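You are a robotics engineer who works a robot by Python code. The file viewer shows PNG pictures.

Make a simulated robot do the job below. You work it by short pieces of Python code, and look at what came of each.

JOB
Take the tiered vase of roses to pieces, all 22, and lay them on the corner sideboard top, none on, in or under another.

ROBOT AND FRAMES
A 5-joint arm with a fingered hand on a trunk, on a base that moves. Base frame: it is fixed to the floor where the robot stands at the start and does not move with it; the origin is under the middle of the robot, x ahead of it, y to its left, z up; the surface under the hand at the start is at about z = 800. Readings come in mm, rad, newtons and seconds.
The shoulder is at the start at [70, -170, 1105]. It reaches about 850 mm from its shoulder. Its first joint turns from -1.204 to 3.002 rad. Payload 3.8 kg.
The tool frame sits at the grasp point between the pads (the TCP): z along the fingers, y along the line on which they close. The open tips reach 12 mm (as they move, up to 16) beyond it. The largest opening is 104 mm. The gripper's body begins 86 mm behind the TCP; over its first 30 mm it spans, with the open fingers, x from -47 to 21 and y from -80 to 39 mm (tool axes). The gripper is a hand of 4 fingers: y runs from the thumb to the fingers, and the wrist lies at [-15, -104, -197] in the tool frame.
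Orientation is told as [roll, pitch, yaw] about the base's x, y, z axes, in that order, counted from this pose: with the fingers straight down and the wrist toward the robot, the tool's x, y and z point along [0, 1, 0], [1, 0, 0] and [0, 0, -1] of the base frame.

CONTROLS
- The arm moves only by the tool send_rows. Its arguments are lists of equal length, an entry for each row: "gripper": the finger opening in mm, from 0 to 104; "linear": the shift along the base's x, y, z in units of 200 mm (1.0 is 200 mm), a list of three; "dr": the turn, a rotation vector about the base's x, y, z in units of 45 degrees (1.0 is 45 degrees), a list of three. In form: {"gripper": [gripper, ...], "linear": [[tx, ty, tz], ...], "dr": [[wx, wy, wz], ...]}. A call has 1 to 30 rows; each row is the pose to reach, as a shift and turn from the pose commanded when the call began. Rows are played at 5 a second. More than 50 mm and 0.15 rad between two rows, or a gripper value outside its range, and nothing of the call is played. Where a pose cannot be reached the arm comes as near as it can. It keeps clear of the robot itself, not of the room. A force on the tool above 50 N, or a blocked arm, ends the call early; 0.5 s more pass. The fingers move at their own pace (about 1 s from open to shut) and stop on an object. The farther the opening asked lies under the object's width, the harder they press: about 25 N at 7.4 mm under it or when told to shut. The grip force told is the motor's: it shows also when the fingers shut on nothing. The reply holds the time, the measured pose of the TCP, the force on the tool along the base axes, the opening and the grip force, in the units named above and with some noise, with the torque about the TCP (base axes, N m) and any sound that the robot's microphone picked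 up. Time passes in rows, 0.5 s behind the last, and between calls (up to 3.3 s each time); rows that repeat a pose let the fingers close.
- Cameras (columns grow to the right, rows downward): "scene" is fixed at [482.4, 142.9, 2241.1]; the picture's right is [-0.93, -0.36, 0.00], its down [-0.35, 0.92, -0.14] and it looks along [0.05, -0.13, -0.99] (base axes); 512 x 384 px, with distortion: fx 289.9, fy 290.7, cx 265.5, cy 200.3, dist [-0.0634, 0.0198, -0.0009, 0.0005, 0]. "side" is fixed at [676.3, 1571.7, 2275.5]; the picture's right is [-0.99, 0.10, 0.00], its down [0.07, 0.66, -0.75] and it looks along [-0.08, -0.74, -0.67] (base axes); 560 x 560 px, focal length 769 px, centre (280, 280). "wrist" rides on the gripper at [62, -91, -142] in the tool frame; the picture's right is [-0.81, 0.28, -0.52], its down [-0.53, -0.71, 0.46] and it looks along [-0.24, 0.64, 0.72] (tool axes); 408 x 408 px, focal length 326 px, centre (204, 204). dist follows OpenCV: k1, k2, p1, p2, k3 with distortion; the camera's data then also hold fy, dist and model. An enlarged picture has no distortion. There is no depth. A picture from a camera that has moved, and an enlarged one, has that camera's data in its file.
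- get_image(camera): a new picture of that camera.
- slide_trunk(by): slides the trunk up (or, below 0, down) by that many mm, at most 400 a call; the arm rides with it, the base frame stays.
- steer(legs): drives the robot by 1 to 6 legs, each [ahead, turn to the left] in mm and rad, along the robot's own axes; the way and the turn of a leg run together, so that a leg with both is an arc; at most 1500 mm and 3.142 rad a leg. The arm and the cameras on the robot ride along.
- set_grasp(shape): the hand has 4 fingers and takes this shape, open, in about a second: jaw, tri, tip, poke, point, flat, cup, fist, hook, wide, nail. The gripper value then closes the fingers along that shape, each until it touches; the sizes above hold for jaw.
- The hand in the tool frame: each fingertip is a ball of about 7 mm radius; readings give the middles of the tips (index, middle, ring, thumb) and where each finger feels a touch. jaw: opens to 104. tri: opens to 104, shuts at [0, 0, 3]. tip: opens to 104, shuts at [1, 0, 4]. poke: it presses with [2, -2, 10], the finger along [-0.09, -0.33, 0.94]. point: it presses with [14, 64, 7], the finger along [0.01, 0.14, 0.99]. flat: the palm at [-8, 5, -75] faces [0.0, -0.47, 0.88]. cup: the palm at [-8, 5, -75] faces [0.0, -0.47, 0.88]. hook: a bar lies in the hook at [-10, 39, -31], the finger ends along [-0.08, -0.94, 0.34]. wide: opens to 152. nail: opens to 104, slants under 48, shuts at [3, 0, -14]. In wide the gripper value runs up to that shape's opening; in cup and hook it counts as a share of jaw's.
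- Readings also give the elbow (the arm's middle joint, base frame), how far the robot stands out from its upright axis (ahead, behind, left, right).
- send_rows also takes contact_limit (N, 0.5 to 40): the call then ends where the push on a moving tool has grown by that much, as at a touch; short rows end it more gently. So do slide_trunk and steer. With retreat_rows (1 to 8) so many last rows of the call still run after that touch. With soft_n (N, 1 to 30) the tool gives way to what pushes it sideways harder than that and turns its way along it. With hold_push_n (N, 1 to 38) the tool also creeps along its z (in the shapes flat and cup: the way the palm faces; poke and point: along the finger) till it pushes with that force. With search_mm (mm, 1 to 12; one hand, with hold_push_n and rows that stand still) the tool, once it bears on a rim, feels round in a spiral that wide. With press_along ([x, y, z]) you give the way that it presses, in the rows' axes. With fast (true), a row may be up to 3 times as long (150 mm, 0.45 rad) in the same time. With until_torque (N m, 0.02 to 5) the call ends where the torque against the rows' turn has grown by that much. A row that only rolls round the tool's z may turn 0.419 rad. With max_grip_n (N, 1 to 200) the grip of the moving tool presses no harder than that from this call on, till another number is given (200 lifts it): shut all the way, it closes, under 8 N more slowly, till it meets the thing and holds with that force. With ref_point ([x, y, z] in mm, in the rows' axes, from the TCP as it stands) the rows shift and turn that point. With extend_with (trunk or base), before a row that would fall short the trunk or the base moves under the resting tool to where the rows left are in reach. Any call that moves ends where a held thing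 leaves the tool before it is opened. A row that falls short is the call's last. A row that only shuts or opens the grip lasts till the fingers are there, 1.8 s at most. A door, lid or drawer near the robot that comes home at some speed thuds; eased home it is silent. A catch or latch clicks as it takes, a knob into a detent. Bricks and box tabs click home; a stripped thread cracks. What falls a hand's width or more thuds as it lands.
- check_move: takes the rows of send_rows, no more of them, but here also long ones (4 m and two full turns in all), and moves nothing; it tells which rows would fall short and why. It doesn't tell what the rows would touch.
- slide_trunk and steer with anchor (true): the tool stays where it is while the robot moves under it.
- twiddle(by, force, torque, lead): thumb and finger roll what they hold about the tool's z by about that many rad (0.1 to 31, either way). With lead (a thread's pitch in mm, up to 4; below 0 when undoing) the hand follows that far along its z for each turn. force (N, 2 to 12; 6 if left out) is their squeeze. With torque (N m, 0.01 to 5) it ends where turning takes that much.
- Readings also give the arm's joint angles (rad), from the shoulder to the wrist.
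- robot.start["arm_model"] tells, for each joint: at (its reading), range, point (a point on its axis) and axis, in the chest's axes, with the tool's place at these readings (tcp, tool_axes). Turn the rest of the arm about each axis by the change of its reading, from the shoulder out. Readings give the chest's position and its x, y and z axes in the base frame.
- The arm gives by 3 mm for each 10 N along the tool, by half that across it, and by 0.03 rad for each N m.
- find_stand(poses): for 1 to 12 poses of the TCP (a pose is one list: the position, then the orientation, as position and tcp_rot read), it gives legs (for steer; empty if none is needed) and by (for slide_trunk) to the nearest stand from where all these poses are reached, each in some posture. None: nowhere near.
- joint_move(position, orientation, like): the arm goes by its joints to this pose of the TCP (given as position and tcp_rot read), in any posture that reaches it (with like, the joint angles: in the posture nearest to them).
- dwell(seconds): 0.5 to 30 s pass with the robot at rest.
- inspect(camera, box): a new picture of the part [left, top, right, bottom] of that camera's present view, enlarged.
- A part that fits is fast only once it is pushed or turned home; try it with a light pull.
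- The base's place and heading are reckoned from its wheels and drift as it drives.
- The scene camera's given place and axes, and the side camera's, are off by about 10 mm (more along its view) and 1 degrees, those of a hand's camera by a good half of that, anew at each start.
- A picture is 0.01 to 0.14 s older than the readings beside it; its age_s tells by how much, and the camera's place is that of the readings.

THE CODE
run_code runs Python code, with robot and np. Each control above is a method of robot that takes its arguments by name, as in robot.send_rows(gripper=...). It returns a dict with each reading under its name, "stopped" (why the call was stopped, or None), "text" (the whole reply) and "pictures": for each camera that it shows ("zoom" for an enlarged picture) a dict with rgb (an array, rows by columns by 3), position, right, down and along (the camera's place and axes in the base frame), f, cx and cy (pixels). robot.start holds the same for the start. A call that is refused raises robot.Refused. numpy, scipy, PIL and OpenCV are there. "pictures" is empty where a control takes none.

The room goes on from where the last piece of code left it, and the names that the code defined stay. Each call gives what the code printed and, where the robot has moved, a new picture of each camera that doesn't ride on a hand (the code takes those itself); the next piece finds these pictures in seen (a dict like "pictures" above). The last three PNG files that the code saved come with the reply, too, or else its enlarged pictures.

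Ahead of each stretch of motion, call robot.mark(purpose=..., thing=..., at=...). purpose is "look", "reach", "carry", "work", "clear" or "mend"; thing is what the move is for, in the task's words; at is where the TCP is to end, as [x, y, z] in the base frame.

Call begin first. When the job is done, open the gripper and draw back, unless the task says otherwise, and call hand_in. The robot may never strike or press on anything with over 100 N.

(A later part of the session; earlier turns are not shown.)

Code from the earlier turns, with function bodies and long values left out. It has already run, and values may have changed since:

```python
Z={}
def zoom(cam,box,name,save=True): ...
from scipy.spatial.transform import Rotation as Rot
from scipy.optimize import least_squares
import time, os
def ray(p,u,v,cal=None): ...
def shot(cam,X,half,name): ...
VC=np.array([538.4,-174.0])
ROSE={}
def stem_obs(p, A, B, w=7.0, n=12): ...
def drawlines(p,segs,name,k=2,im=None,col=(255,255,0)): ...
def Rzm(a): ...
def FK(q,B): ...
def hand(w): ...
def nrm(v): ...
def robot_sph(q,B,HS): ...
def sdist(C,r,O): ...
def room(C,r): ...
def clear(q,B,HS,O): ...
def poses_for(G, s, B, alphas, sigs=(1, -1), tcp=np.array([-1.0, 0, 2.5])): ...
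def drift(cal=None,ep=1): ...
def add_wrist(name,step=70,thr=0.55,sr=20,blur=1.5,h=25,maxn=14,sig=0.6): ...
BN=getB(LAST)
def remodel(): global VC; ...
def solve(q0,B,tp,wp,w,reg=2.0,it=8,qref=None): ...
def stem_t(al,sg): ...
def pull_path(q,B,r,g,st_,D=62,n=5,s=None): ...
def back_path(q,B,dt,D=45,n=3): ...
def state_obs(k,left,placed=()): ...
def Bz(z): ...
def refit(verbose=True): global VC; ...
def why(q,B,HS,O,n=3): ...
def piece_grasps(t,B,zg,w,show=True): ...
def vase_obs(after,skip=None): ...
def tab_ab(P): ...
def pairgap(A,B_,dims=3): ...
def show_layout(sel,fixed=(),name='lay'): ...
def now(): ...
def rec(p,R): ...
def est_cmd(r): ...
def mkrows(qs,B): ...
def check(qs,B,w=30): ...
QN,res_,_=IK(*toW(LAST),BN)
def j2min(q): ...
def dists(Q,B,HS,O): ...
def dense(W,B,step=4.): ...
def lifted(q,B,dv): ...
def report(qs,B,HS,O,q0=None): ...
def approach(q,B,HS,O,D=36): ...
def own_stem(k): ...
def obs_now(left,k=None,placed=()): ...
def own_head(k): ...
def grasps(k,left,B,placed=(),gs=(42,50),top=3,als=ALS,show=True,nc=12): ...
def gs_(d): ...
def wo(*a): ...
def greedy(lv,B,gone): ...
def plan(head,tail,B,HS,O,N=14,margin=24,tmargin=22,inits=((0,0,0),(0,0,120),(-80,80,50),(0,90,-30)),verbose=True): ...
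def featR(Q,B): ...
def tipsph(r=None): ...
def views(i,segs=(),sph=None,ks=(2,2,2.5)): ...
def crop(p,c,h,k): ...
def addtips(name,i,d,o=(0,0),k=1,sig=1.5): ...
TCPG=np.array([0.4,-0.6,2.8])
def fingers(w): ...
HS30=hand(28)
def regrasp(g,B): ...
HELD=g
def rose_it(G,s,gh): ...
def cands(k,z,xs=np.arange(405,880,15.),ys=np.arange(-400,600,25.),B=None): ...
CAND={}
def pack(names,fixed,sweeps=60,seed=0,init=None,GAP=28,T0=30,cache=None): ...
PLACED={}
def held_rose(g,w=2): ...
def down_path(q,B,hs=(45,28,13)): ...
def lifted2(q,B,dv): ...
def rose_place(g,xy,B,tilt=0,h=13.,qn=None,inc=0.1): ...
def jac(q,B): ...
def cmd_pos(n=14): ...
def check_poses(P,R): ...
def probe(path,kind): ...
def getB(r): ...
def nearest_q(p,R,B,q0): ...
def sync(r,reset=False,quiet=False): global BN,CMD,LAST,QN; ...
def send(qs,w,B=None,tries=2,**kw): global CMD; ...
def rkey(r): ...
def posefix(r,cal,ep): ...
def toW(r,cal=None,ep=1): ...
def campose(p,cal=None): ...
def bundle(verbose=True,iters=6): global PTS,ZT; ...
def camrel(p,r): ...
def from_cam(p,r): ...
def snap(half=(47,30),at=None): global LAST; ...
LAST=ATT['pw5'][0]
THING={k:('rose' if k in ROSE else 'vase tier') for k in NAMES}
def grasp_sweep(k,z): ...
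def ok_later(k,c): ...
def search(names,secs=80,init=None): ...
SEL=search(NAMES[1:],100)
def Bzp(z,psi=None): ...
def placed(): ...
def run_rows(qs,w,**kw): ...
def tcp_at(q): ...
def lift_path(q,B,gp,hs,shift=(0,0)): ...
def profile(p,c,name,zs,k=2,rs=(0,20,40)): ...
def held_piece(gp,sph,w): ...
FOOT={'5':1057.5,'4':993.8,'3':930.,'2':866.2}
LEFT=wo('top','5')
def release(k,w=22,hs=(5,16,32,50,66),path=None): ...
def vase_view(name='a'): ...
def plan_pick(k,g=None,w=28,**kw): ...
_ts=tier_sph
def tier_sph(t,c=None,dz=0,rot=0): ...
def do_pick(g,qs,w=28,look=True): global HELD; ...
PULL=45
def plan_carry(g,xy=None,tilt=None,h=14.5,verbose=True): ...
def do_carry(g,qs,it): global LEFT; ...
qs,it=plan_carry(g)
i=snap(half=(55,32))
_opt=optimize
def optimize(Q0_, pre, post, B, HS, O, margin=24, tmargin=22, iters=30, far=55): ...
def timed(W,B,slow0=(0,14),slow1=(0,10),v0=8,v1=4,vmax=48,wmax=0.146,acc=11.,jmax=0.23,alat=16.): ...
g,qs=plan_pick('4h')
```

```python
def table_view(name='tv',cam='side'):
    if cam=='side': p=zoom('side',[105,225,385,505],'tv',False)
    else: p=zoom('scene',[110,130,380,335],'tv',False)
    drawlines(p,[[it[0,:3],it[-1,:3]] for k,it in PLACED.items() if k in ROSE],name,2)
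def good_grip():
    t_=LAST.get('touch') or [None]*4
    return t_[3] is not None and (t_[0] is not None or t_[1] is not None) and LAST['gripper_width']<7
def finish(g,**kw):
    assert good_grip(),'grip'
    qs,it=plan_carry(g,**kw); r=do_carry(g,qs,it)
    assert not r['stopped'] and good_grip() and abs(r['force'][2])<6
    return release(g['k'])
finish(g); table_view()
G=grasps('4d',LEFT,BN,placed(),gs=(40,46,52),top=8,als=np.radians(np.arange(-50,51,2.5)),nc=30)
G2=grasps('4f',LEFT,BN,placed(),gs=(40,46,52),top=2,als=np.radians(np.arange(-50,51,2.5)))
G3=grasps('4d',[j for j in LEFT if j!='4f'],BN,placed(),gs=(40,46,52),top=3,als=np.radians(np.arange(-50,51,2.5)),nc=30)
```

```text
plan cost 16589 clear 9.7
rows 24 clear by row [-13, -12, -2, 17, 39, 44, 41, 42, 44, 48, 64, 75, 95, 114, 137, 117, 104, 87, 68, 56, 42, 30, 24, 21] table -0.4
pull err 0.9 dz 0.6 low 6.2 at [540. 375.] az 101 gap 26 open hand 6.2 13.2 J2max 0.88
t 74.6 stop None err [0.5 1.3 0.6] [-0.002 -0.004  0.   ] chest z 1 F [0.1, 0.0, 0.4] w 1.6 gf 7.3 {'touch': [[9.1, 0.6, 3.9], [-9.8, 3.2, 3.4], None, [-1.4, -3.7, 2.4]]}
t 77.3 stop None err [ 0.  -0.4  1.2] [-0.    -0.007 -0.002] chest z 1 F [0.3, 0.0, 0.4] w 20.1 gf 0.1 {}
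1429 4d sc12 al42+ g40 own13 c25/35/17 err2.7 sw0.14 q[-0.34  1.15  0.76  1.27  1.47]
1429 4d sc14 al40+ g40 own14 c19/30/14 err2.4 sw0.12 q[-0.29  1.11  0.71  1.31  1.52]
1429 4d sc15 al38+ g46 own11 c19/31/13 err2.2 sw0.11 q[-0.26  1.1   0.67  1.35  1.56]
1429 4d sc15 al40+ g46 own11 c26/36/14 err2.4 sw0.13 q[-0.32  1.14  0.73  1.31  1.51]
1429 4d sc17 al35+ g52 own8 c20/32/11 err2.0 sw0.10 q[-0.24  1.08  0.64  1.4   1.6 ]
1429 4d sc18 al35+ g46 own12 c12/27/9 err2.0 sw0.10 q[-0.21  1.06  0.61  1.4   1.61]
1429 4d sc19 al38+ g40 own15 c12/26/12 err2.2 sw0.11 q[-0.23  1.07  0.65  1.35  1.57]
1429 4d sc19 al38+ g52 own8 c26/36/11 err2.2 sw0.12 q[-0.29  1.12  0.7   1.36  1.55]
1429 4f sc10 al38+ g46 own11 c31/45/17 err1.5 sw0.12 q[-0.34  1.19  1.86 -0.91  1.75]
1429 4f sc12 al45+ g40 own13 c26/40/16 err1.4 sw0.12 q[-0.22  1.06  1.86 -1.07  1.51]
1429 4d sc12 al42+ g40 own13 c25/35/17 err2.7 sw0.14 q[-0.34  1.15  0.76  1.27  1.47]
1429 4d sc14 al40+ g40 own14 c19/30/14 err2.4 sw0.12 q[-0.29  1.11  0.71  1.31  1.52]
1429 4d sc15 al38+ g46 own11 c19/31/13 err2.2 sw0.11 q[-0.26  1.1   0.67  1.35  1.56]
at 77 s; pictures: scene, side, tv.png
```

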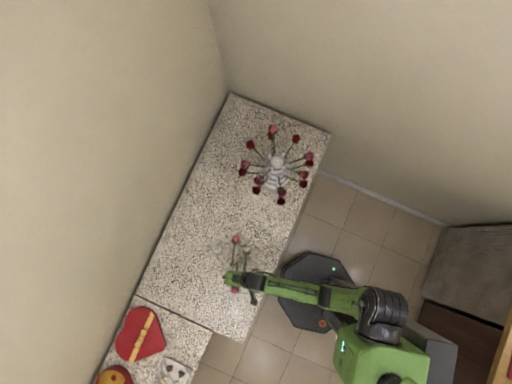

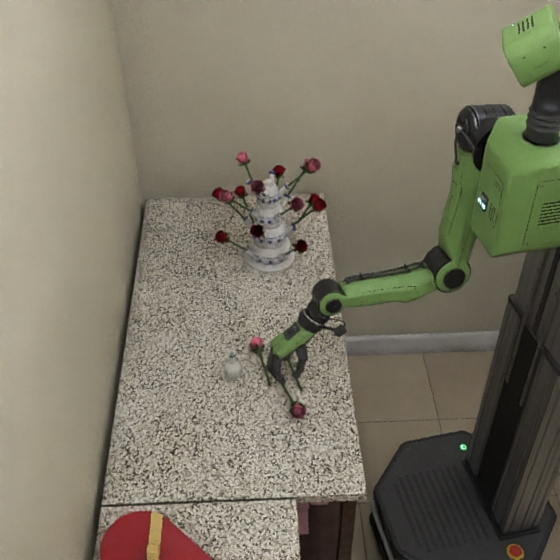

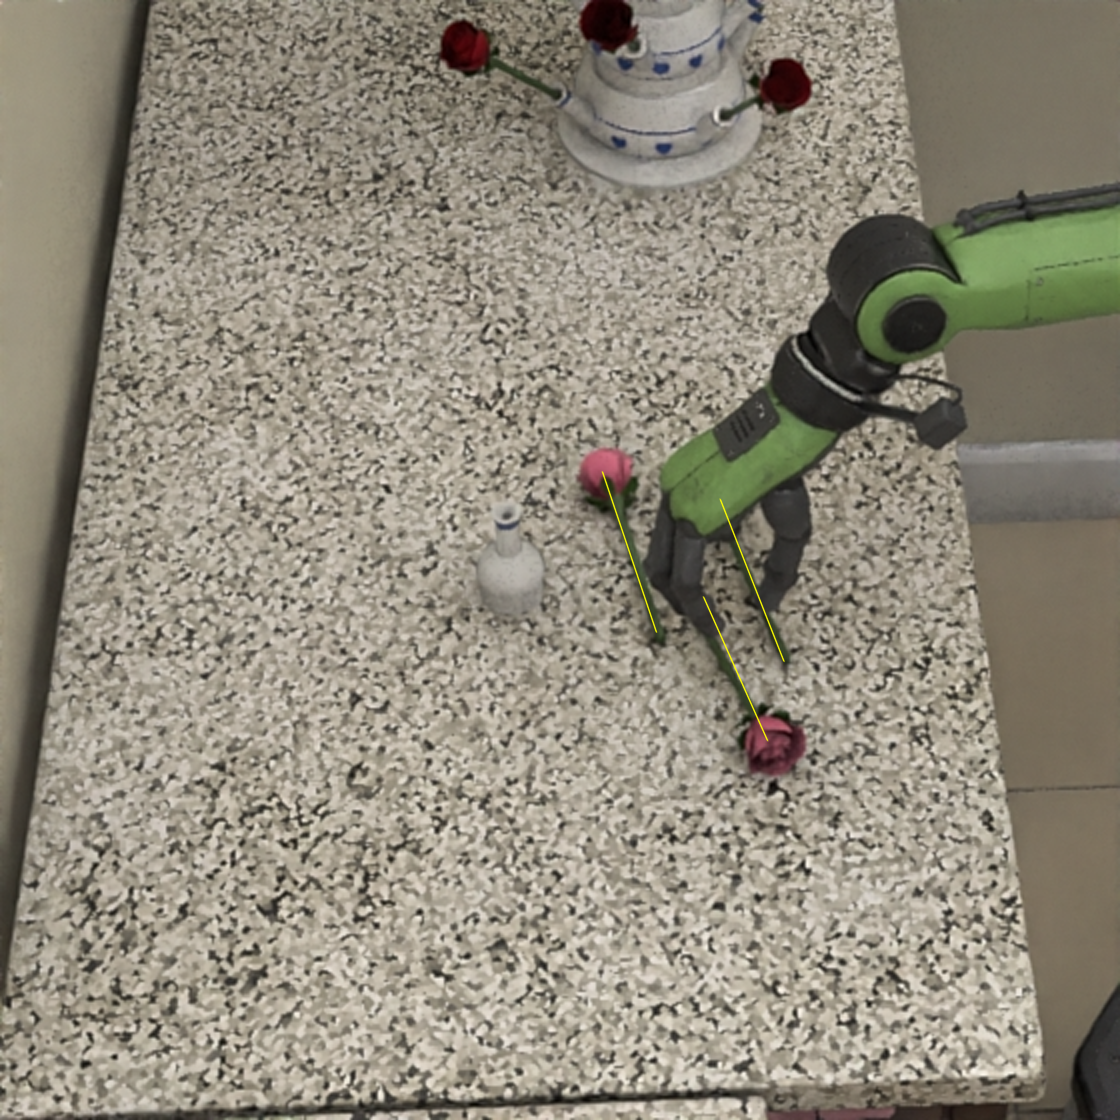

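```python
r_=ROSE['4d']; O=obs_now(LEFT,'4d',placed())
for gg in(40,48):
    q,al,sg=poses_for(r_['p']+r_['s']*gg,r_['s'],BN,np.radians(np.arange(-10,36,5.)))
    for qi,a,s_ in zip(q,al,sg):
        c=clear(qi[None],BN,HS30,O)[0]
        if c>-25: print(gg,np.degrees(a).round(),s_,qi.round(2),'own',clear(qi[None],BN,HS30,own_head('4d'))[0].round(),end=''); why(qi,BN,HS30,O,1)
for k in('3e','3c'): grasps(k,LEFT,BN,placed(),top=2)
```

```text
40 30.0 1 [-0.07  0.96  0.44  1.49  1.7 ] own 16.0    -9.4 ('hand', array([ -31. ,   -6.5, -101. ,   17.5])) [ 418. -235. 1071.   22.]
40 35.0 1 [-0.18  1.03  0.58  1.39  1.62] own 15.0    5.2 ('hand', array([ -31. ,   -6.5, -101. ,   17.5])) [ 418. -235. 1071.   22.]
40 15.0 -1 [-0.11  0.86  0.49  1.68 -1.07] own 6.0    -3.9 ('hand', array([  7.  ,  12.75, -90.5 ,  16.75])) [ 399. -128. 1007.   22.]
40 20.0 -1 [-0.21  0.93  0.62  1.58 -1.04] own 2.0    4.0 ('hand', array([  7.,  32., -80.,  16.])) [ 399. -128. 1007.   22.]
40 25.0 -1 [-0.31  0.99  0.73  1.49 -1.  ] own -2.0    10.1 ('hand', array([  7.,  32., -80.,  16.])) [ 399. -128. 1007.   22.]
40 30.0 -1 [-0.41  1.07  0.82  1.41 -0.97] own -6.0    17.2 ('hand', array([  7.,  32., -80.,  16.])) [ 399. -128. 1007.   22.]
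40 35.0 -1 [-0.5   1.15  0.9   1.34 -0.94] own -10.0    22.0 ('hand', array([  5.   , -28.865, -58.5  ,  14.   ])) [ 418. -235. 1071.   22.]
48 30.0 1 [-0.11  0.99  0.48  1.49  1.69] own 11.0    0.4 ('hand', array([ -31. ,   -6.5, -101. ,   17.5])) [ 418. -235. 1071.   22.]
48 35.0 1 [-0.22  1.07  0.62  1.4   1.61] own 10.0    15.0 ('hand', array([ -31. ,   -6.5, -101. ,   17.5])) [ 418. -235. 1071.   22.]
48 15.0 -1 [-0.15  0.89  0.53  1.68 -1.08] own 4.0    4.8 ('hand', array([  7.  ,  12.75, -90.5 ,  16.75])) [ 399. -128. 1007.   22.]
48 20.0 -1 [-0.25  0.96  0.65  1.59 -1.05] own 0.0    10.7 ('hand', array([  7.,  32., -80.,  16.])) [ 399. -128. 1007.   22.]
48 25.0 -1 [-0.35  1.03  0.75  1.5  -1.01] own -3.0    17.7 ('hand', array([  7.,  32., -80.,  16.])) [ 399. -128. 1007.   22.]
48 30.0 -1 [-0.45  1.1   0.84  1.42 -0.98] own -7.0    24.6 ('hand', array([  5.   , -28.865, -58.5  ,  14.   ])) [ 418. -235. 1071.   22.]
48 35.0 -1 [-0.54  1.19  0.91  1.35 -0.96] own -10.0    25.0 ('hand', array([  5.   , -28.865, -58.5  ,  14.   ])) [ 418. -235. 1071.   22.]
1429 3c sc15 al15- g42 own5 c12/24/11 err2.2 sw0.10 q[ 0.58  0.81  0.78 -1.69  0.66]
1429 3c sc32 al35+ g50 own9 c9/14/6 err5.5 sw0.30 q[-0.57  1.13  1.71 -1.09 -2.37]
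at 77 s; pictures: none, as the robot has not moved
```

```python
TCPG[2]=3.4
g=[d for d in grasps('4d',LEFT,BN,placed(),gs=(51,),als=np.radians([35.]))][0]
g,qs=plan_pick('4d',g); print(FK(qs,BN)[0].round().tolist(),qs[:,1].max(),qs[:,2].min())
if len(qs)<30: r=do_pick(g,qs); print(r['fingertips'])
```

```text
1429 4d sc17 al35+ g51 own8 c19/31/11 err2.0 sw0.10 q[-0.23  1.08  0.63  1.4   1.6 ]
approach -15.0 [ 9. 11. 15.]
plan cost 23886 clear 10.3
rows 23 clear by row [48, 54, 60, 54, 57, 74, 99, 106, 96, 89, 83, 64, 59, 50, 46, 39, 25, 12, 9, 12, 10, 9, 8] table 65.5
[[533.0, 360.0, 883.0], [520.0, 336.0, 882.0], [502.0, 303.0, 882.0], [478.0, 265.0, 884.0], [455.0, 229.0, 887.0], [434.0, 196.0, 891.0], [413.0, 164.0, 896.0], [393.0, 134.0, 902.0], [374.0, 103.0, 912.0], [356.0, 72.0, 924.0], [337.0, 38.0, 941.0], [320.0, 1.0, 962.0], [309.0, -37.0, 986.0], [307.0, -71.0, 1010.0], [317.0, -102.0, 1032.0], [339.0, -133.0, 1056.0], [367.0, -160.0, 1080.0], [395.0, -176.0, 1098.0], [419.0, -182.0, 1108.0], [436.0, -178.0, 1111.0], [442.0, -165.0, 1105.0], [447.0, -155.0, 1101.0], [451.0, -147.0, 1098.0]] 1.1064065529729974 0.4270218223812073
t 83.4 stop None err [-1.9  0.1  1. ] [ 0.003 -0.005 -0.003] chest z 1 F [-0.5, -0.3, 1.4] w 0.0 gf 8.1 {'touch': [[7.6, 1.6, -0.6], [-7.6, -0.2, 5.7], None, [-0.6, -4.9, 4.6]]}
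settled err [-0.9  1.3  1.7] [ 0.002 -0.004 -0.001]
[[7.9, 5.8, 5.5], [-9.4, 5.2, 3.3], [-24.9, -7.1, -56.9], [-0.3, -10.0, 4.6]]
at 83 s; pictures: scene, side, o_ps.png, o_pw.png
```

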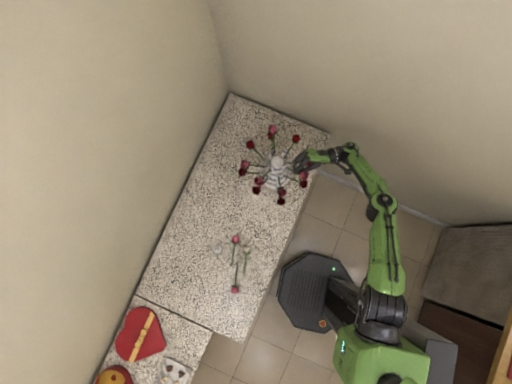

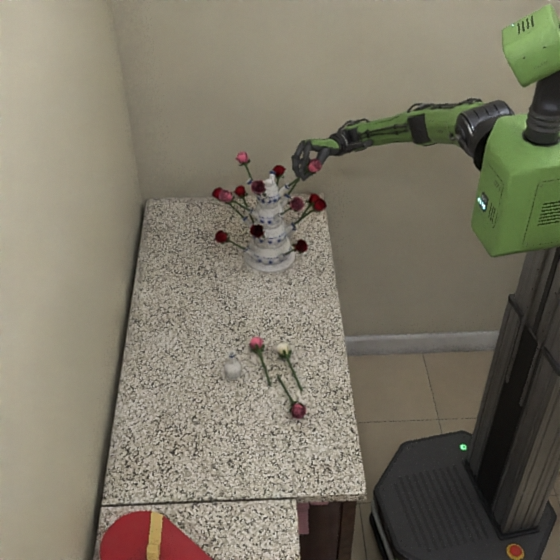

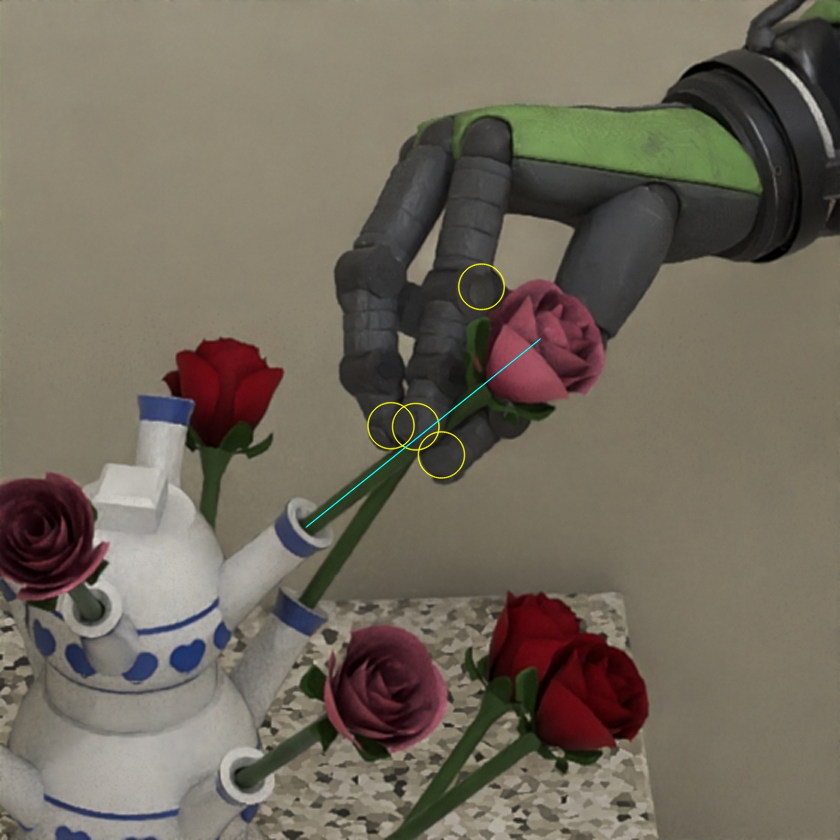

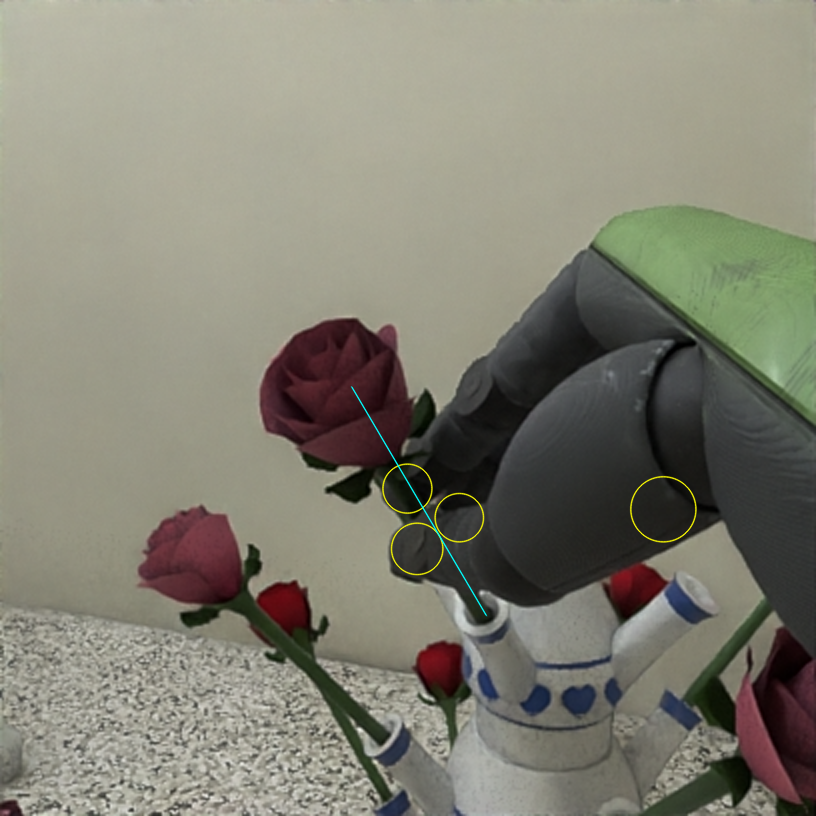

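```python
qs,it=plan_carry(g); print(FK(qs,BN)[0].round().tolist(),qs[:,2].min())
Dn=dense(qs[4:],BN,6.)[0]; cl=dists(Dn,BN,held_rose(g),obs_now([j for j in LEFT if j!='4d'],None,placed()))[0].min(); print(cl)
if len(qs)<=30 and cl>14:
    r=do_carry(g,qs,it); i=snap(half=(55,32)); views(i,[[it[0,:3],it[-1,:3]]],ks=(1.5,1.5,2)); os.remove('o_pt.png')
```

```text
plan cost 8736 clear 9.6
rows 25 clear by row [-13, -13, -13, -8, 0, 7, 15, 35, 32, 33, 41, 40, 44, 51, 56, 54, 47, 40, 31, 22, 17, 16, 16, 19, 22] table -1.4
pull err 1.7 dz -0.3 low 2.6 at [450.   0.] az 109 gap 163 open hand 2.6 24.3 J2max 1.26
[[446.0, -146.0, 1104.0], [439.0, -145.0, 1111.0], [434.0, -144.0, 1117.0], [429.0, -143.0, 1122.0], [425.0, -143.0, 1130.0], [418.0, -136.0, 1130.0], [406.0, -118.0, 1118.0], [393.0, -97.0, 1100.0], [380.0, -77.0, 1080.0], [367.0, -57.0, 1056.0], [353.0, -39.0, 1029.0], [343.0, -21.0, 998.0], [341.0, -7.0, 971.0], [348.0, 5.0, 946.0], [357.0, 15.0, 926.0], [368.0, 21.0, 912.0], [381.0, 26.0, 900.0], [397.0, 27.0, 890.0], [415.0, 25.0, 881.0], [432.0, 17.0, 874.0], [447.0, 6.0, 867.0], [451.0, 1.0, 854.0], [450.0, 2.0, 835.0], [450.0, 2.0, 824.0], [450.0, 2.0, 817.0]] 0.639701718671661
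6.1979933760830015
at 83 s; pictures: none, as the robot has not moved
```

```python
r=do_carry(g,qs,it); i=snap(half=(55,32)); views(i,[[it[0,:3],it[-1,:3]]],ks=(1.5,1.5,2)); os.remove('o_pt.png')
```

```text
t 88.9 stop None err [ 3.  -0.1 -0.6] [-0.004 -0.002  0.002] chest z 1 F [0.2, 0.9, 1.4] w 1.3 gf 8.4 {'touch': [[9.4, 3.7, -0.5], [-7.2, 2.7, 5.4], None, [0.2, -2.9, 3.2]]}
settled err [ 2.   2.2 -0.6] [-0.003 -0.001  0.005]
at 89 s; pictures: scene, side, o_ps.png, o_pw.png
```

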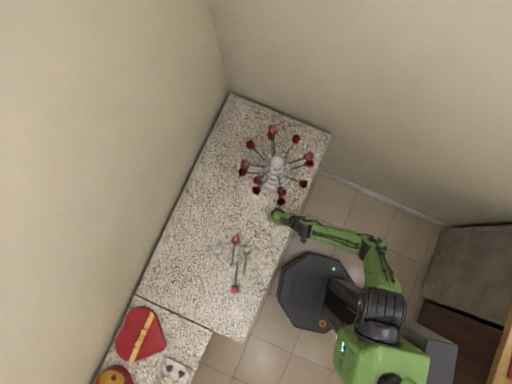

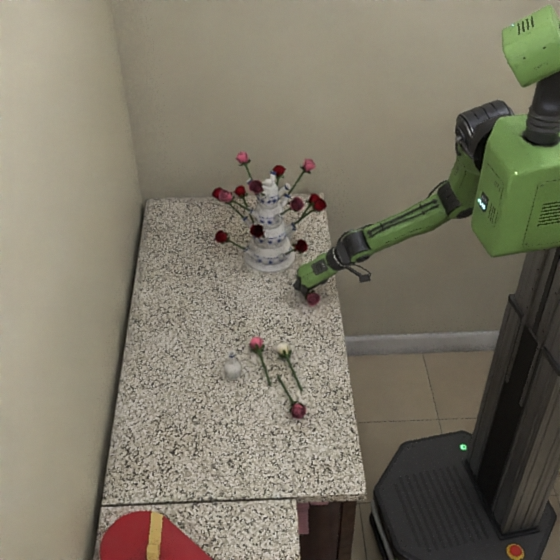

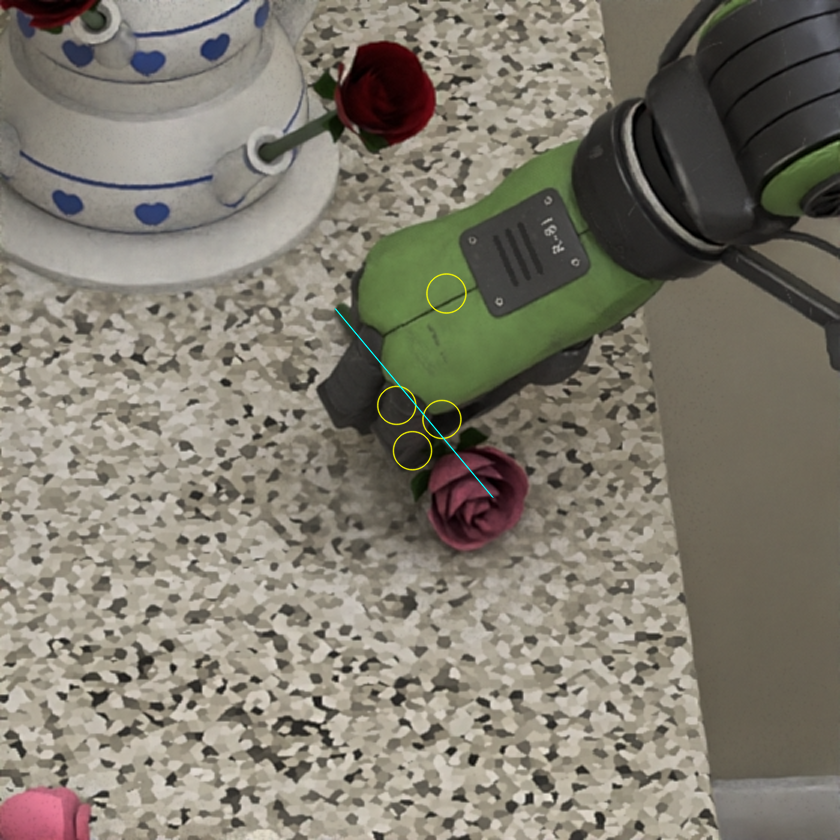

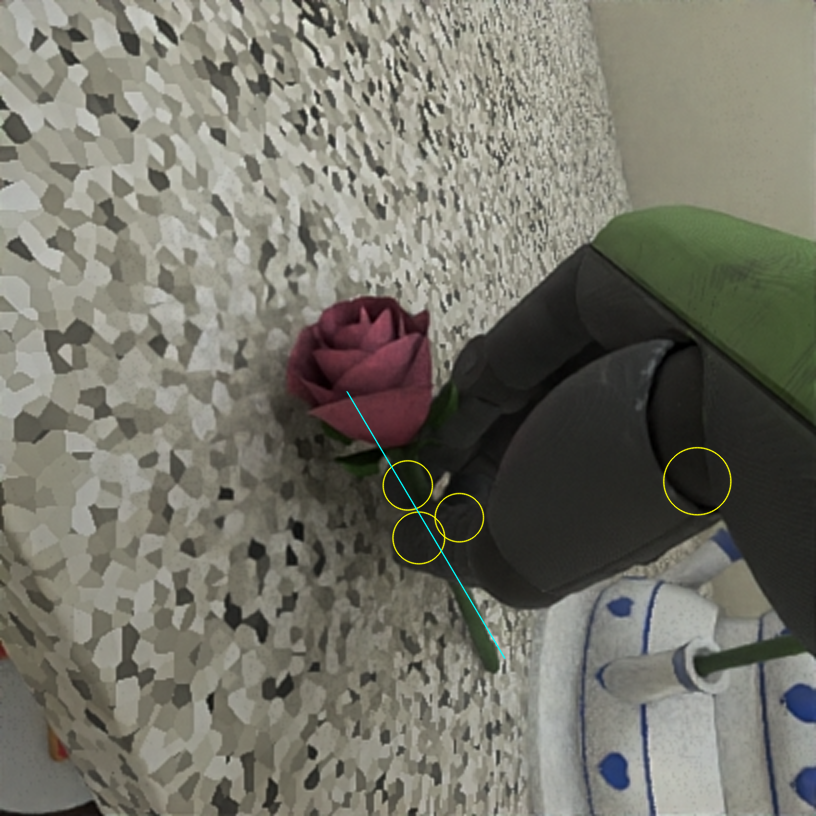

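```python
TCPG[2]=2.8
def release(k,w=22,hs=(5,16,32,50,66),toward=None):
    O=obs_now(LEFT,None,[v for j,v in PLACED.items() if j!=k]); own=PLACED[k]; HS=hand(w); best=None
    p0=FK(QN,BN)[0]; tw=np.zeros(2) if toward is None else nrm(np.asarray(toward)[:2]-p0[:2])
    for lat in [np.zeros(2)]+[m*np.array([np.cos(a),np.sin(a)]) for a in np.arange(8)*np.pi/4 for m in(0.3,0.6)]:
        P=np.array([lifted2(QN,BN,np.r_[lat*max(h-14,0)**2/50,h]) for h in hs]); C,r=robot_sph(P,BN,HS)
        c=sdist(C,r,O).min(1); co=sdist(C,r,own).min(1); ok=(P[:,1]>j2min(P)-0.01).all() and (P[:,3]>-1.96).all() and (P[:,2]>0.38).all()
        sc=np.minimum(c[1:],32).sum()+np.minimum(co[1:],14).sum()*1.5+np.minimum(room(C,r)[1].min(1),25).sum()-8*np.linalg.norm(lat)+12*lat@tw-(0 if ok else 500)
        if best is None or sc>best[0]: best=(sc,P,lat,c,co)
    print('release',best[2].round(1),best[3].round(),best[4].round())
    qs=np.r_[[QN],best[1]]; robot.mark(purpose='clear',thing=THING[k],at=tcp_at(qs[-1]))
    return send(qs,w)
r=release('4d')
g,qs=plan_pick('4f',gs=(42,50),als=np.radians(np.arange(-30,41,2.5)),nc=20); print(FK(qs,BN)[0].round().tolist(),qs[:,1].max(),qs[:,2].min()); vase_view()
```

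```text
release [0.  0.6] [22. 19. 20. 26. 34.] [ 8. 11. 15. 25. 37.]
t 91.4 stop None err [ 0.2  1.8 -0.1] [ 0.002 -0.002 -0.004] chest z 1 F [0.7, -0.5, 0.0] w 24.3 gf 0.0 {}
1429 4f sc1 al-7+ g50 own11 c21/31/17 err0.9 sw0.12 q[-0.37  1.2   1.28  0.42  2.19]
1429 4f sc2 al-5+ g42 own18 c19/27/20 err1.0 sw0.12 q[-0.39  1.21  1.28  0.39  2.17]
1429 4f sc4 al-10+ g50 own11 c19/29/18 err0.9 sw0.12 q[-0.35  1.17  1.24  0.47  2.19]
approach 0.0 [13. 19. 27.]
plan cost 10886 clear 26.7
rows 28 clear by row [33, 34, 39, 52, 60, 60, 54, 50, 47, 46, 46, 48, 45, 41, 40, 38, 34, 33, 31, 29, 28, 27, 26, 27, 23, 16, 12, 11] table 71.6
[[451.0, 38.0, 894.0], [452.0, 44.0, 910.0], [455.0, 52.0, 934.0], [459.0, 62.0, 960.0], [464.0, 71.0, 985.0], [471.0, 79.0, 1009.0], [477.0, 84.0, 1033.0], [480.0, 84.0, 1053.0], [482.0, 81.0, 1069.0], [483.0, 74.0, 1085.0], [482.0, 64.0, 1097.0], [482.0, 52.0, 1109.0], [481.0, 37.0, 1120.0], [480.0, 19.0, 1130.0], [480.0, -1.0, 1137.0], [482.0, -20.0, 1142.0], [486.0, -38.0, 1144.0], [490.0, -54.0, 1144.0], [497.0, -68.0, 1142.0], [504.0, -81.0, 1140.0], [512.0, -92.0, 1136.0], [521.0, -102.0, 1131.0], [531.0, -109.0, 1126.0], [541.0, -113.0, 1119.0], [549.0, -108.0, 1112.0], [555.0, -100.0, 1106.0], [560.0, -93.0, 1100.0], [564.0, -88.0, 1096.0]] 1.2765120031990096 1.0670868174689696
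at 91 s; pictures: scene, side, a.png
```

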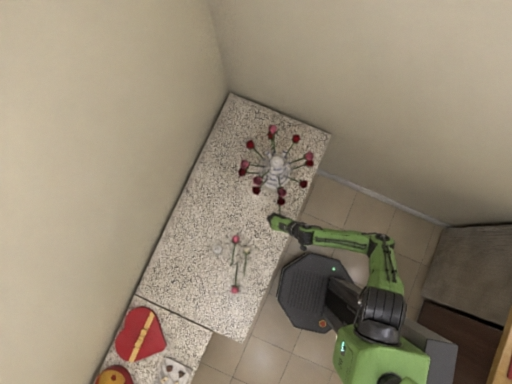

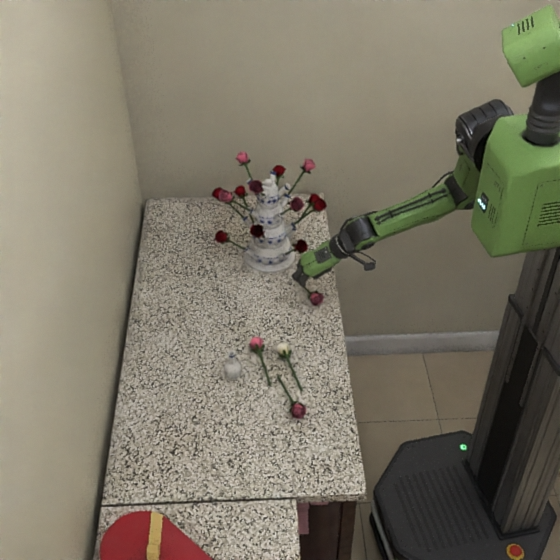

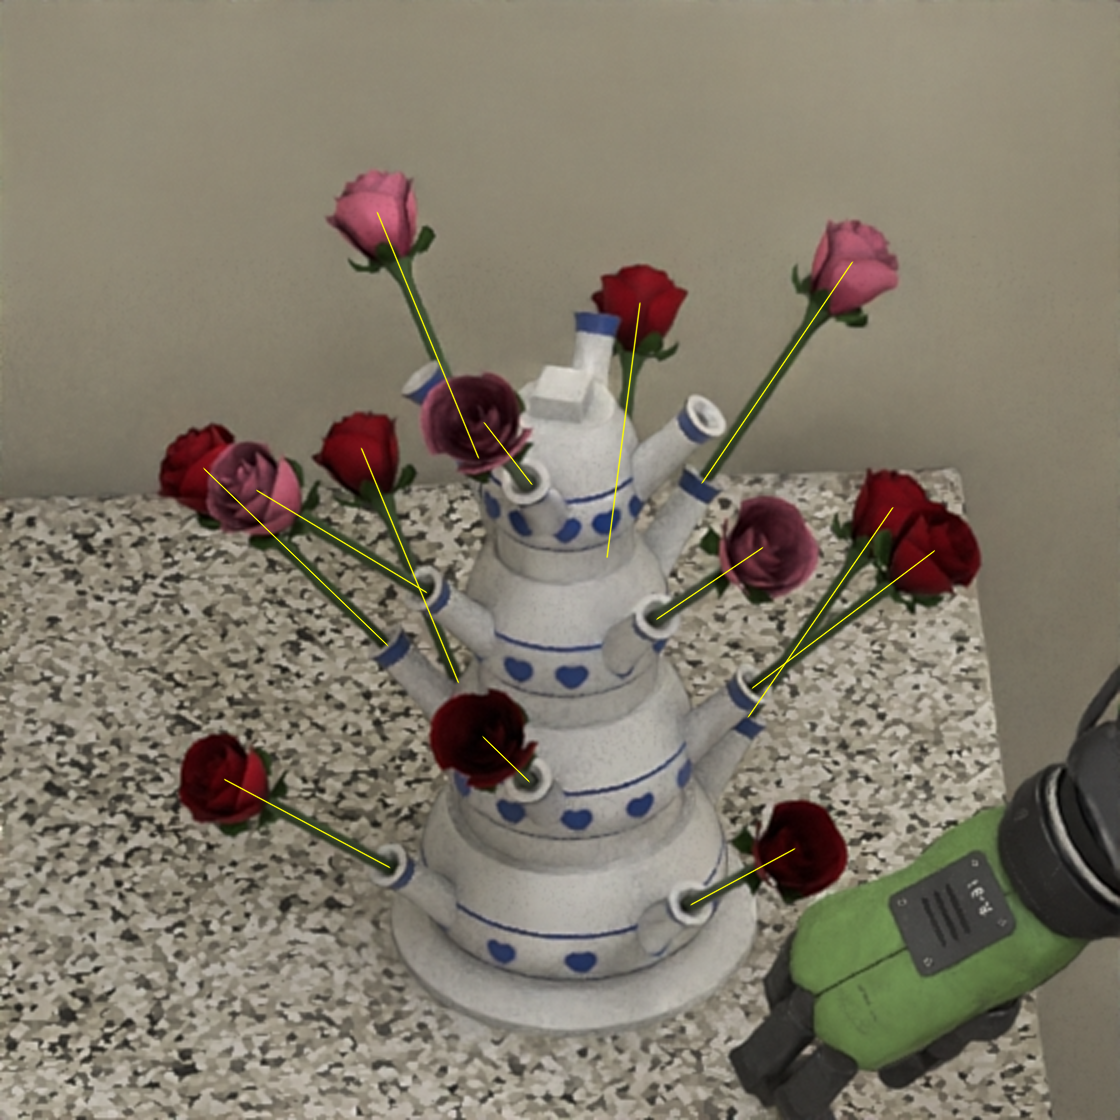

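```python
ROT={t:0. for t in '1234'}
def remeasure(t,show=True):
    ks=[k for k in LEFT if k in ROSE and k[0]==t]; obs=[]
    for k in ks:
        r_=ROSE[k]; c=r_['p']+r_['s']*50
        for cam,h in(('side',47),('scene',32)):
            n=f'm{cam}{k}'; shot(cam,c,h,n)
            obs+=[(k,cam,*ray(Z[n],*u)) for u in stem_obs(Z[n],r_['p']+r_['s']*8,r_['p']+r_['s']*68,w=9.)]
    def mod(x,k):
        Rz=Rzm(x[0]); c=np.r_[VC,0]; return c+Rz@(ROSE[k]['p']-c)+[x[1],x[2],0],Rz@ROSE[k]['s']
    def f(x): return np.r_[[(mod(x,k)[0]-o)@nrm(np.cross(mod(x,k)[1],d))/0.5 for k,_,o,d in obs],x[0]/0.05,x[1:]/0.5]
    x=least_squares(f,np.zeros(3),loss='soft_l1').x; e=f(x)[:-3]*.5
    print('tier',t,'turn',np.degrees(x[0]).round(2),'shift',x[1:].round(1),{k:(sum(o[0]==k for o in obs),np.round(np.mean([ei for ei,o in zip(e,obs) if o[0]==k] or [0]),1)) for k in ks})
    for k in ks: ROSE[k]['p'],ROSE[k]['s']=mod(x,k)
    for k in 'abcdefgh':
        pass
    ROT[t]+=x[0]
    if show:
        k=ks[0]; segs=[[ROSE[k]['p'],ROSE[k]['p']+ROSE[k]['s']*105] for k in ks]; drawlines(Z[f'mside{k}'],segs,'a',1.5); drawlines(Z[f'mscene{k}'],segs,'b',1.5)
remeasure('4'); table_view()
```

```text
tier 4 turn -1.08 shift [ 0.1 -0.7] {'4f': (12, np.float64(0.3))}
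at 91 s; pictures: a.png, b.png, tv.png
```

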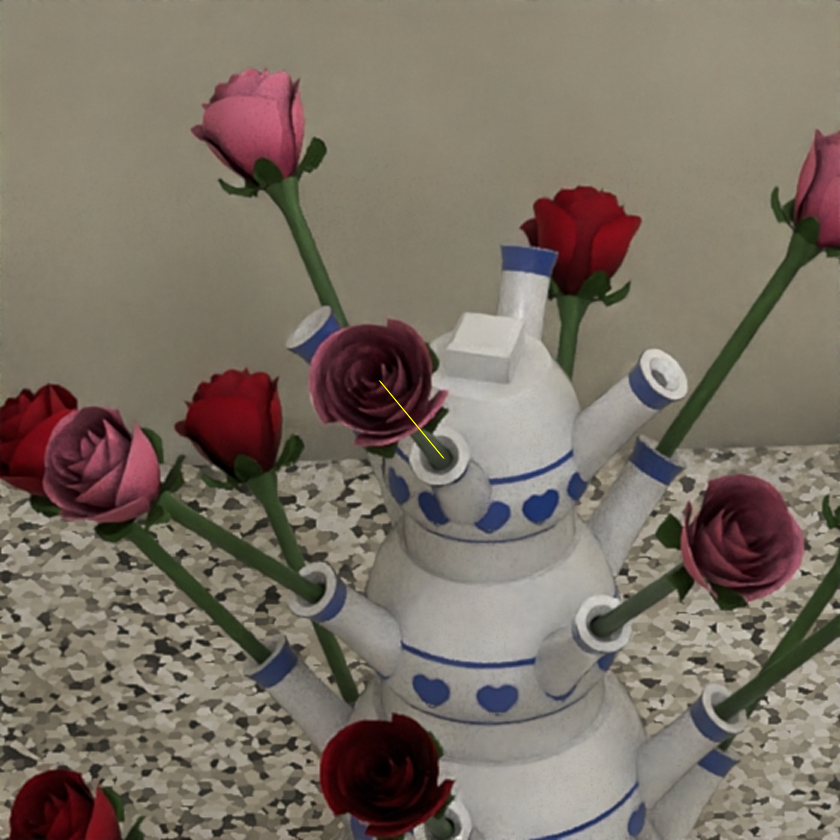

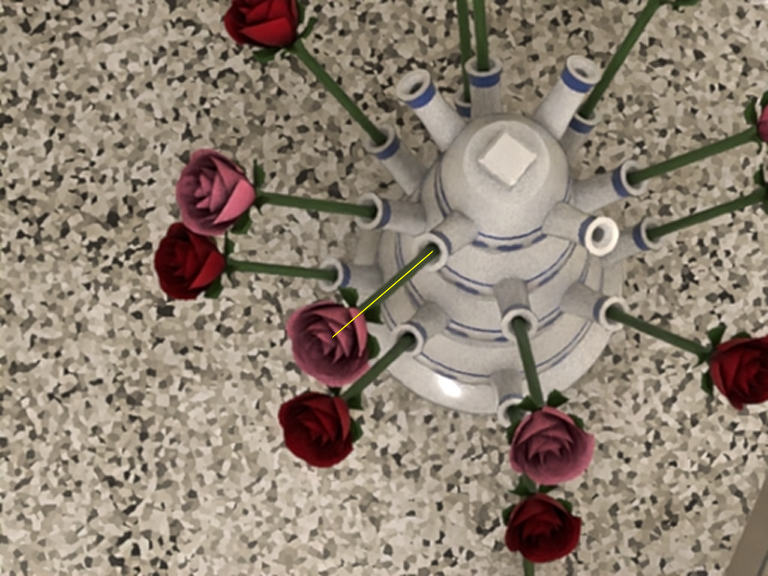

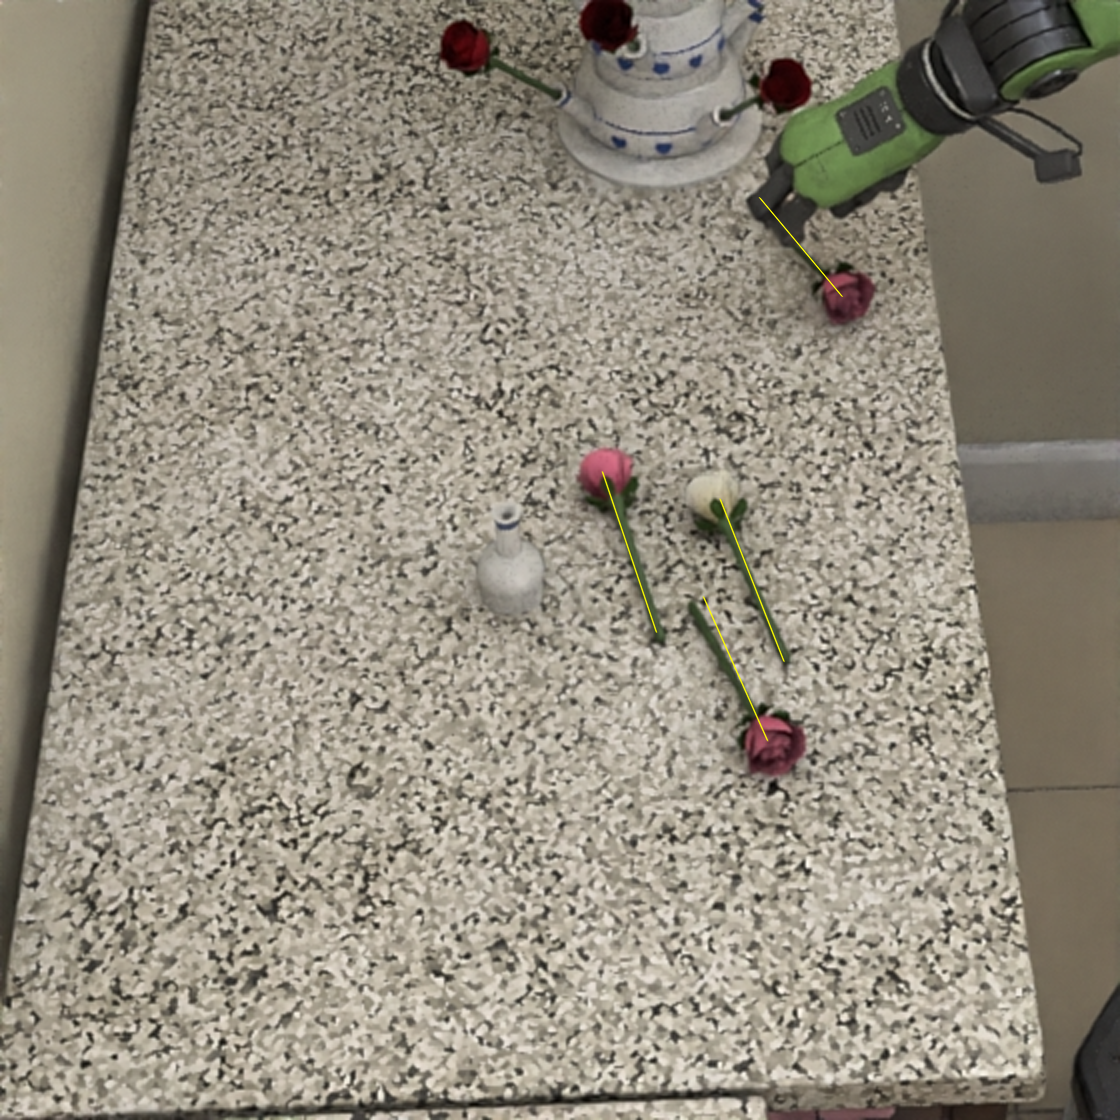

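```python
r_=ROSE['4f']; c0=np.r_[VC,0]; r_['p']=c0+Rzm(np.radians(-.6))@(r_['p']-c0); r_['s']=Rzm(np.radians(-.6))@r_['s']; ROT['4']=np.radians(-2.2)
PLACED['4h']=rose_it(PLACED['4h'][0,:3]+[-3,2,0],nrm(PLACED['4h'][0,:3]+[-3,2,0]-PLACED['4h'][-1,:3]-[8,2,0]),0)
def approach(q,B,HS,O,D=36):
    best=None
    for a in np.radians([0,-15,15,-30,30,-45,45]):
        A=back_path(q,B,[np.sin(a),0,-np.cos(a)],D=D,n=3); c=clear(A,B,HS,O); sc=np.minimum(c,20).sum()-abs(a)*6-150*max(0,A[:,1].max()-1.22)-150*max(0,0.45-A[:,2].min())-200*max(0,np.abs(A[:,3]).max()-1.93)
        if best is None or sc>best[0]: best=(sc,A,a,c)
    print('approach',np.degrees(best[2]).round(),best[3].round())
    return np.r_[best[1][::-1],[q]]
g=grasps('4f',LEFT,BN,placed(),gs=(50,),als=np.radians([-10.]))[0]
g,qs=plan_pick('4f',g); print(qs[:,1].max(),qs[:,2].min())
if len(qs)<30: r=do_pick(g,qs)
```

```text
1429 4f sc4 al-10+ g50 own11 c19/29/18 err0.9 sw0.12 q[-0.35  1.17  1.25  0.44  2.2 ]
approach 0.0 [13. 19. 24.]
plan cost 12070 clear 24.5
rows 27 clear by row [30, 27, 25, 24, 26, 30, 37, 44, 46, 48, 49, 52, 50, 47, 45, 44, 45, 44, 41, 39, 37, 33, 27, 24, 16, 12, 11] table 69.7
1.2456113397011284 0.920203801062169
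t 98.7 stop None err [0.4 1.  0.3] [ 0.005 -0.004 -0.003] chest z 1 F [-0.3, 0.0, -0.2] w 4.2 gf 0.0 {'touch': [None, None, None, [-0.3, -4.9, 3.1]]}
settled err [-0.6 -0.1  0.5] [ 0.003 -0.004 -0.   ]
at 99 s; pictures: scene, side, o_ps.png, o_pw.png
```

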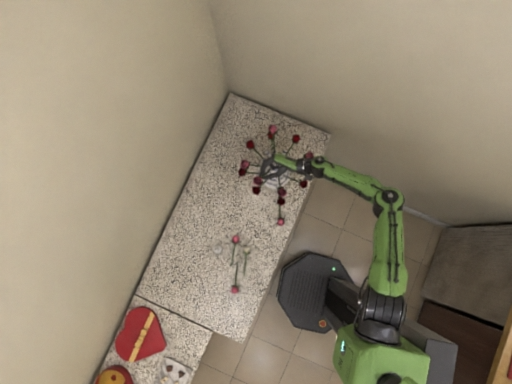

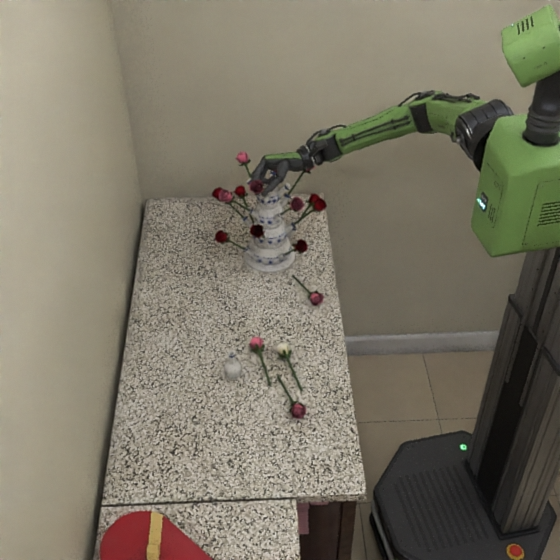

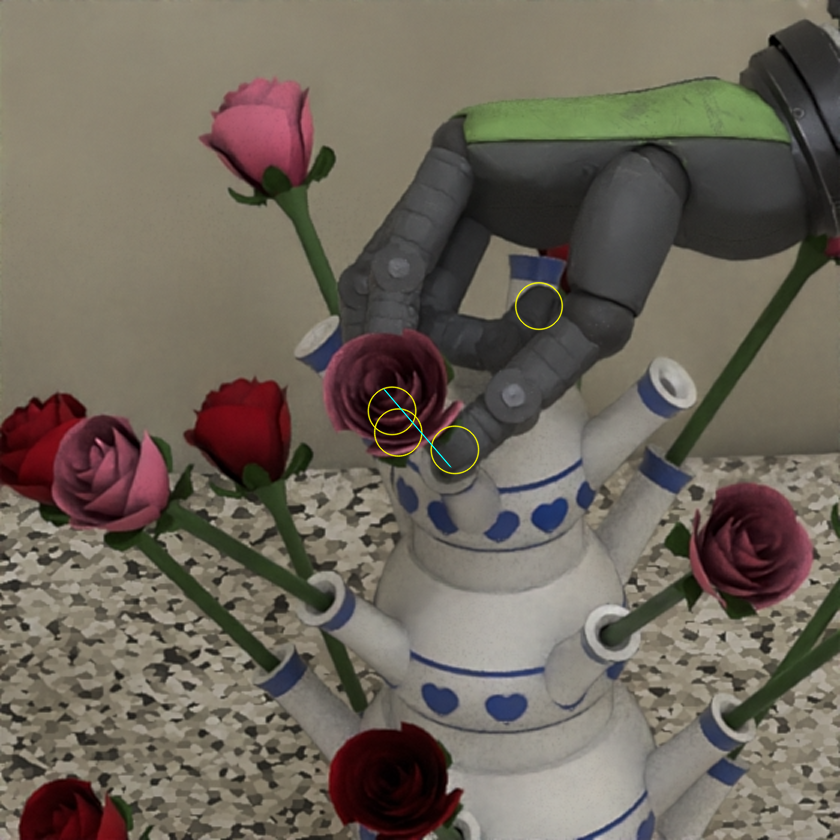

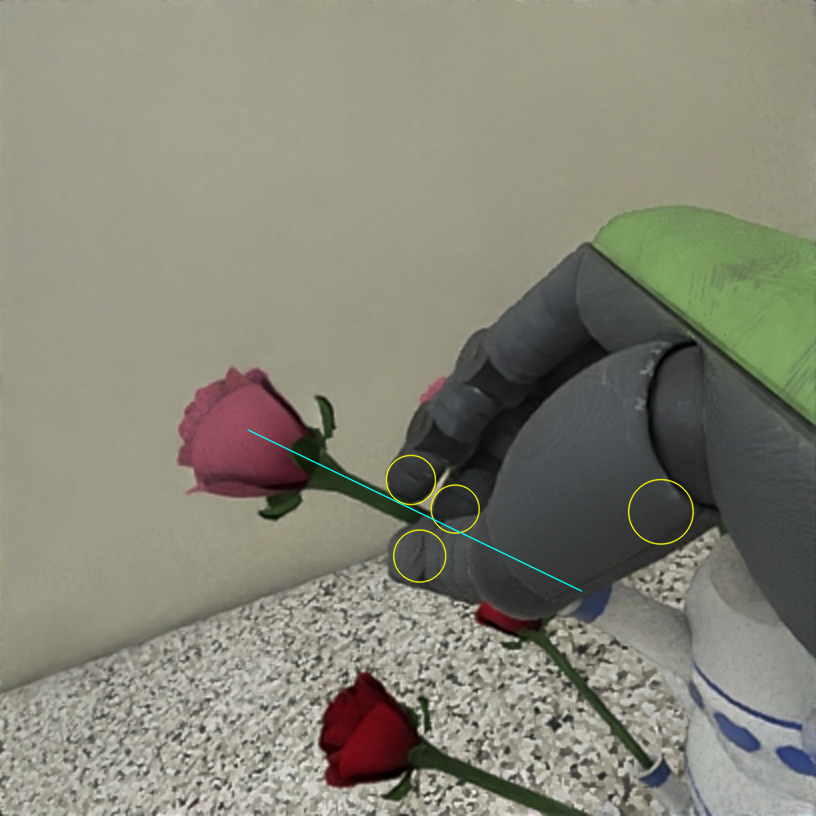

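```python
print(LAST['text'])
r=send([QN],[0],max_grip_n=8); print(r['fingertips'])
```

```text
time: 98.7
position: [574.7, -87.3, 1096.3]
tcp_rot: [1.027, -0.197, -0.559]
force: [-0.3, 0.0, -0.2]
torque: [0.04, -0.01, -0.02]
gripper_width: 4.2
gripper_force: 0.0
shape: tri
fingertips: [[8.5, 7.7, 3.7], [-7.7, 7.5, 4.0], [-25.5, -6.9, -55.7], [-1.2, -12.1, 3.6]]
touch: [-, -, -, [-0.3, -4.9, 3.1]]
joint angles: [-0.342, 1.166, 0.0, 1.246, 0.0, 0.445, 2.196]
elbow: [140.3, -91.9, 1295.7]
joints allow a turn about the tool's z of: [0.349, 0.0]
trunk travel left (down, up): [-883.0, 57.0]
robot x, y, heading: [31.8, 380.1, 0.118]
stands out: [508.0, 272.0, 309.0, 643.0]
chest position: [28.3, 378.7, 1430.0]
chest axes: [[0.9928, 0.1195, 0.0], [-0.1195, 0.9928, 0.0003], [0.0001, -0.0003, 1.0]]
t 99.4 stop None err [0.5 1.  0.2] [ 0.005 -0.004 -0.003] chest z 1 F [0.9, 0.1, -0.2] w 2.7 gf 7.8 {'mean force': [-0.3, 0.03, 0.33], 'touch': [[8.3, 1.9, 3.8], [-8.9, 1.9, 2.2], None, [0.6, -4.0, 2.9]]}
[[9.1, 7.2, 3.4], [-9.3, 6.9, 3.6], [-25.4, -6.4, -59.3], [0.6, -9.6, 3.1]]
at 99 s; pictures: scene, side
```

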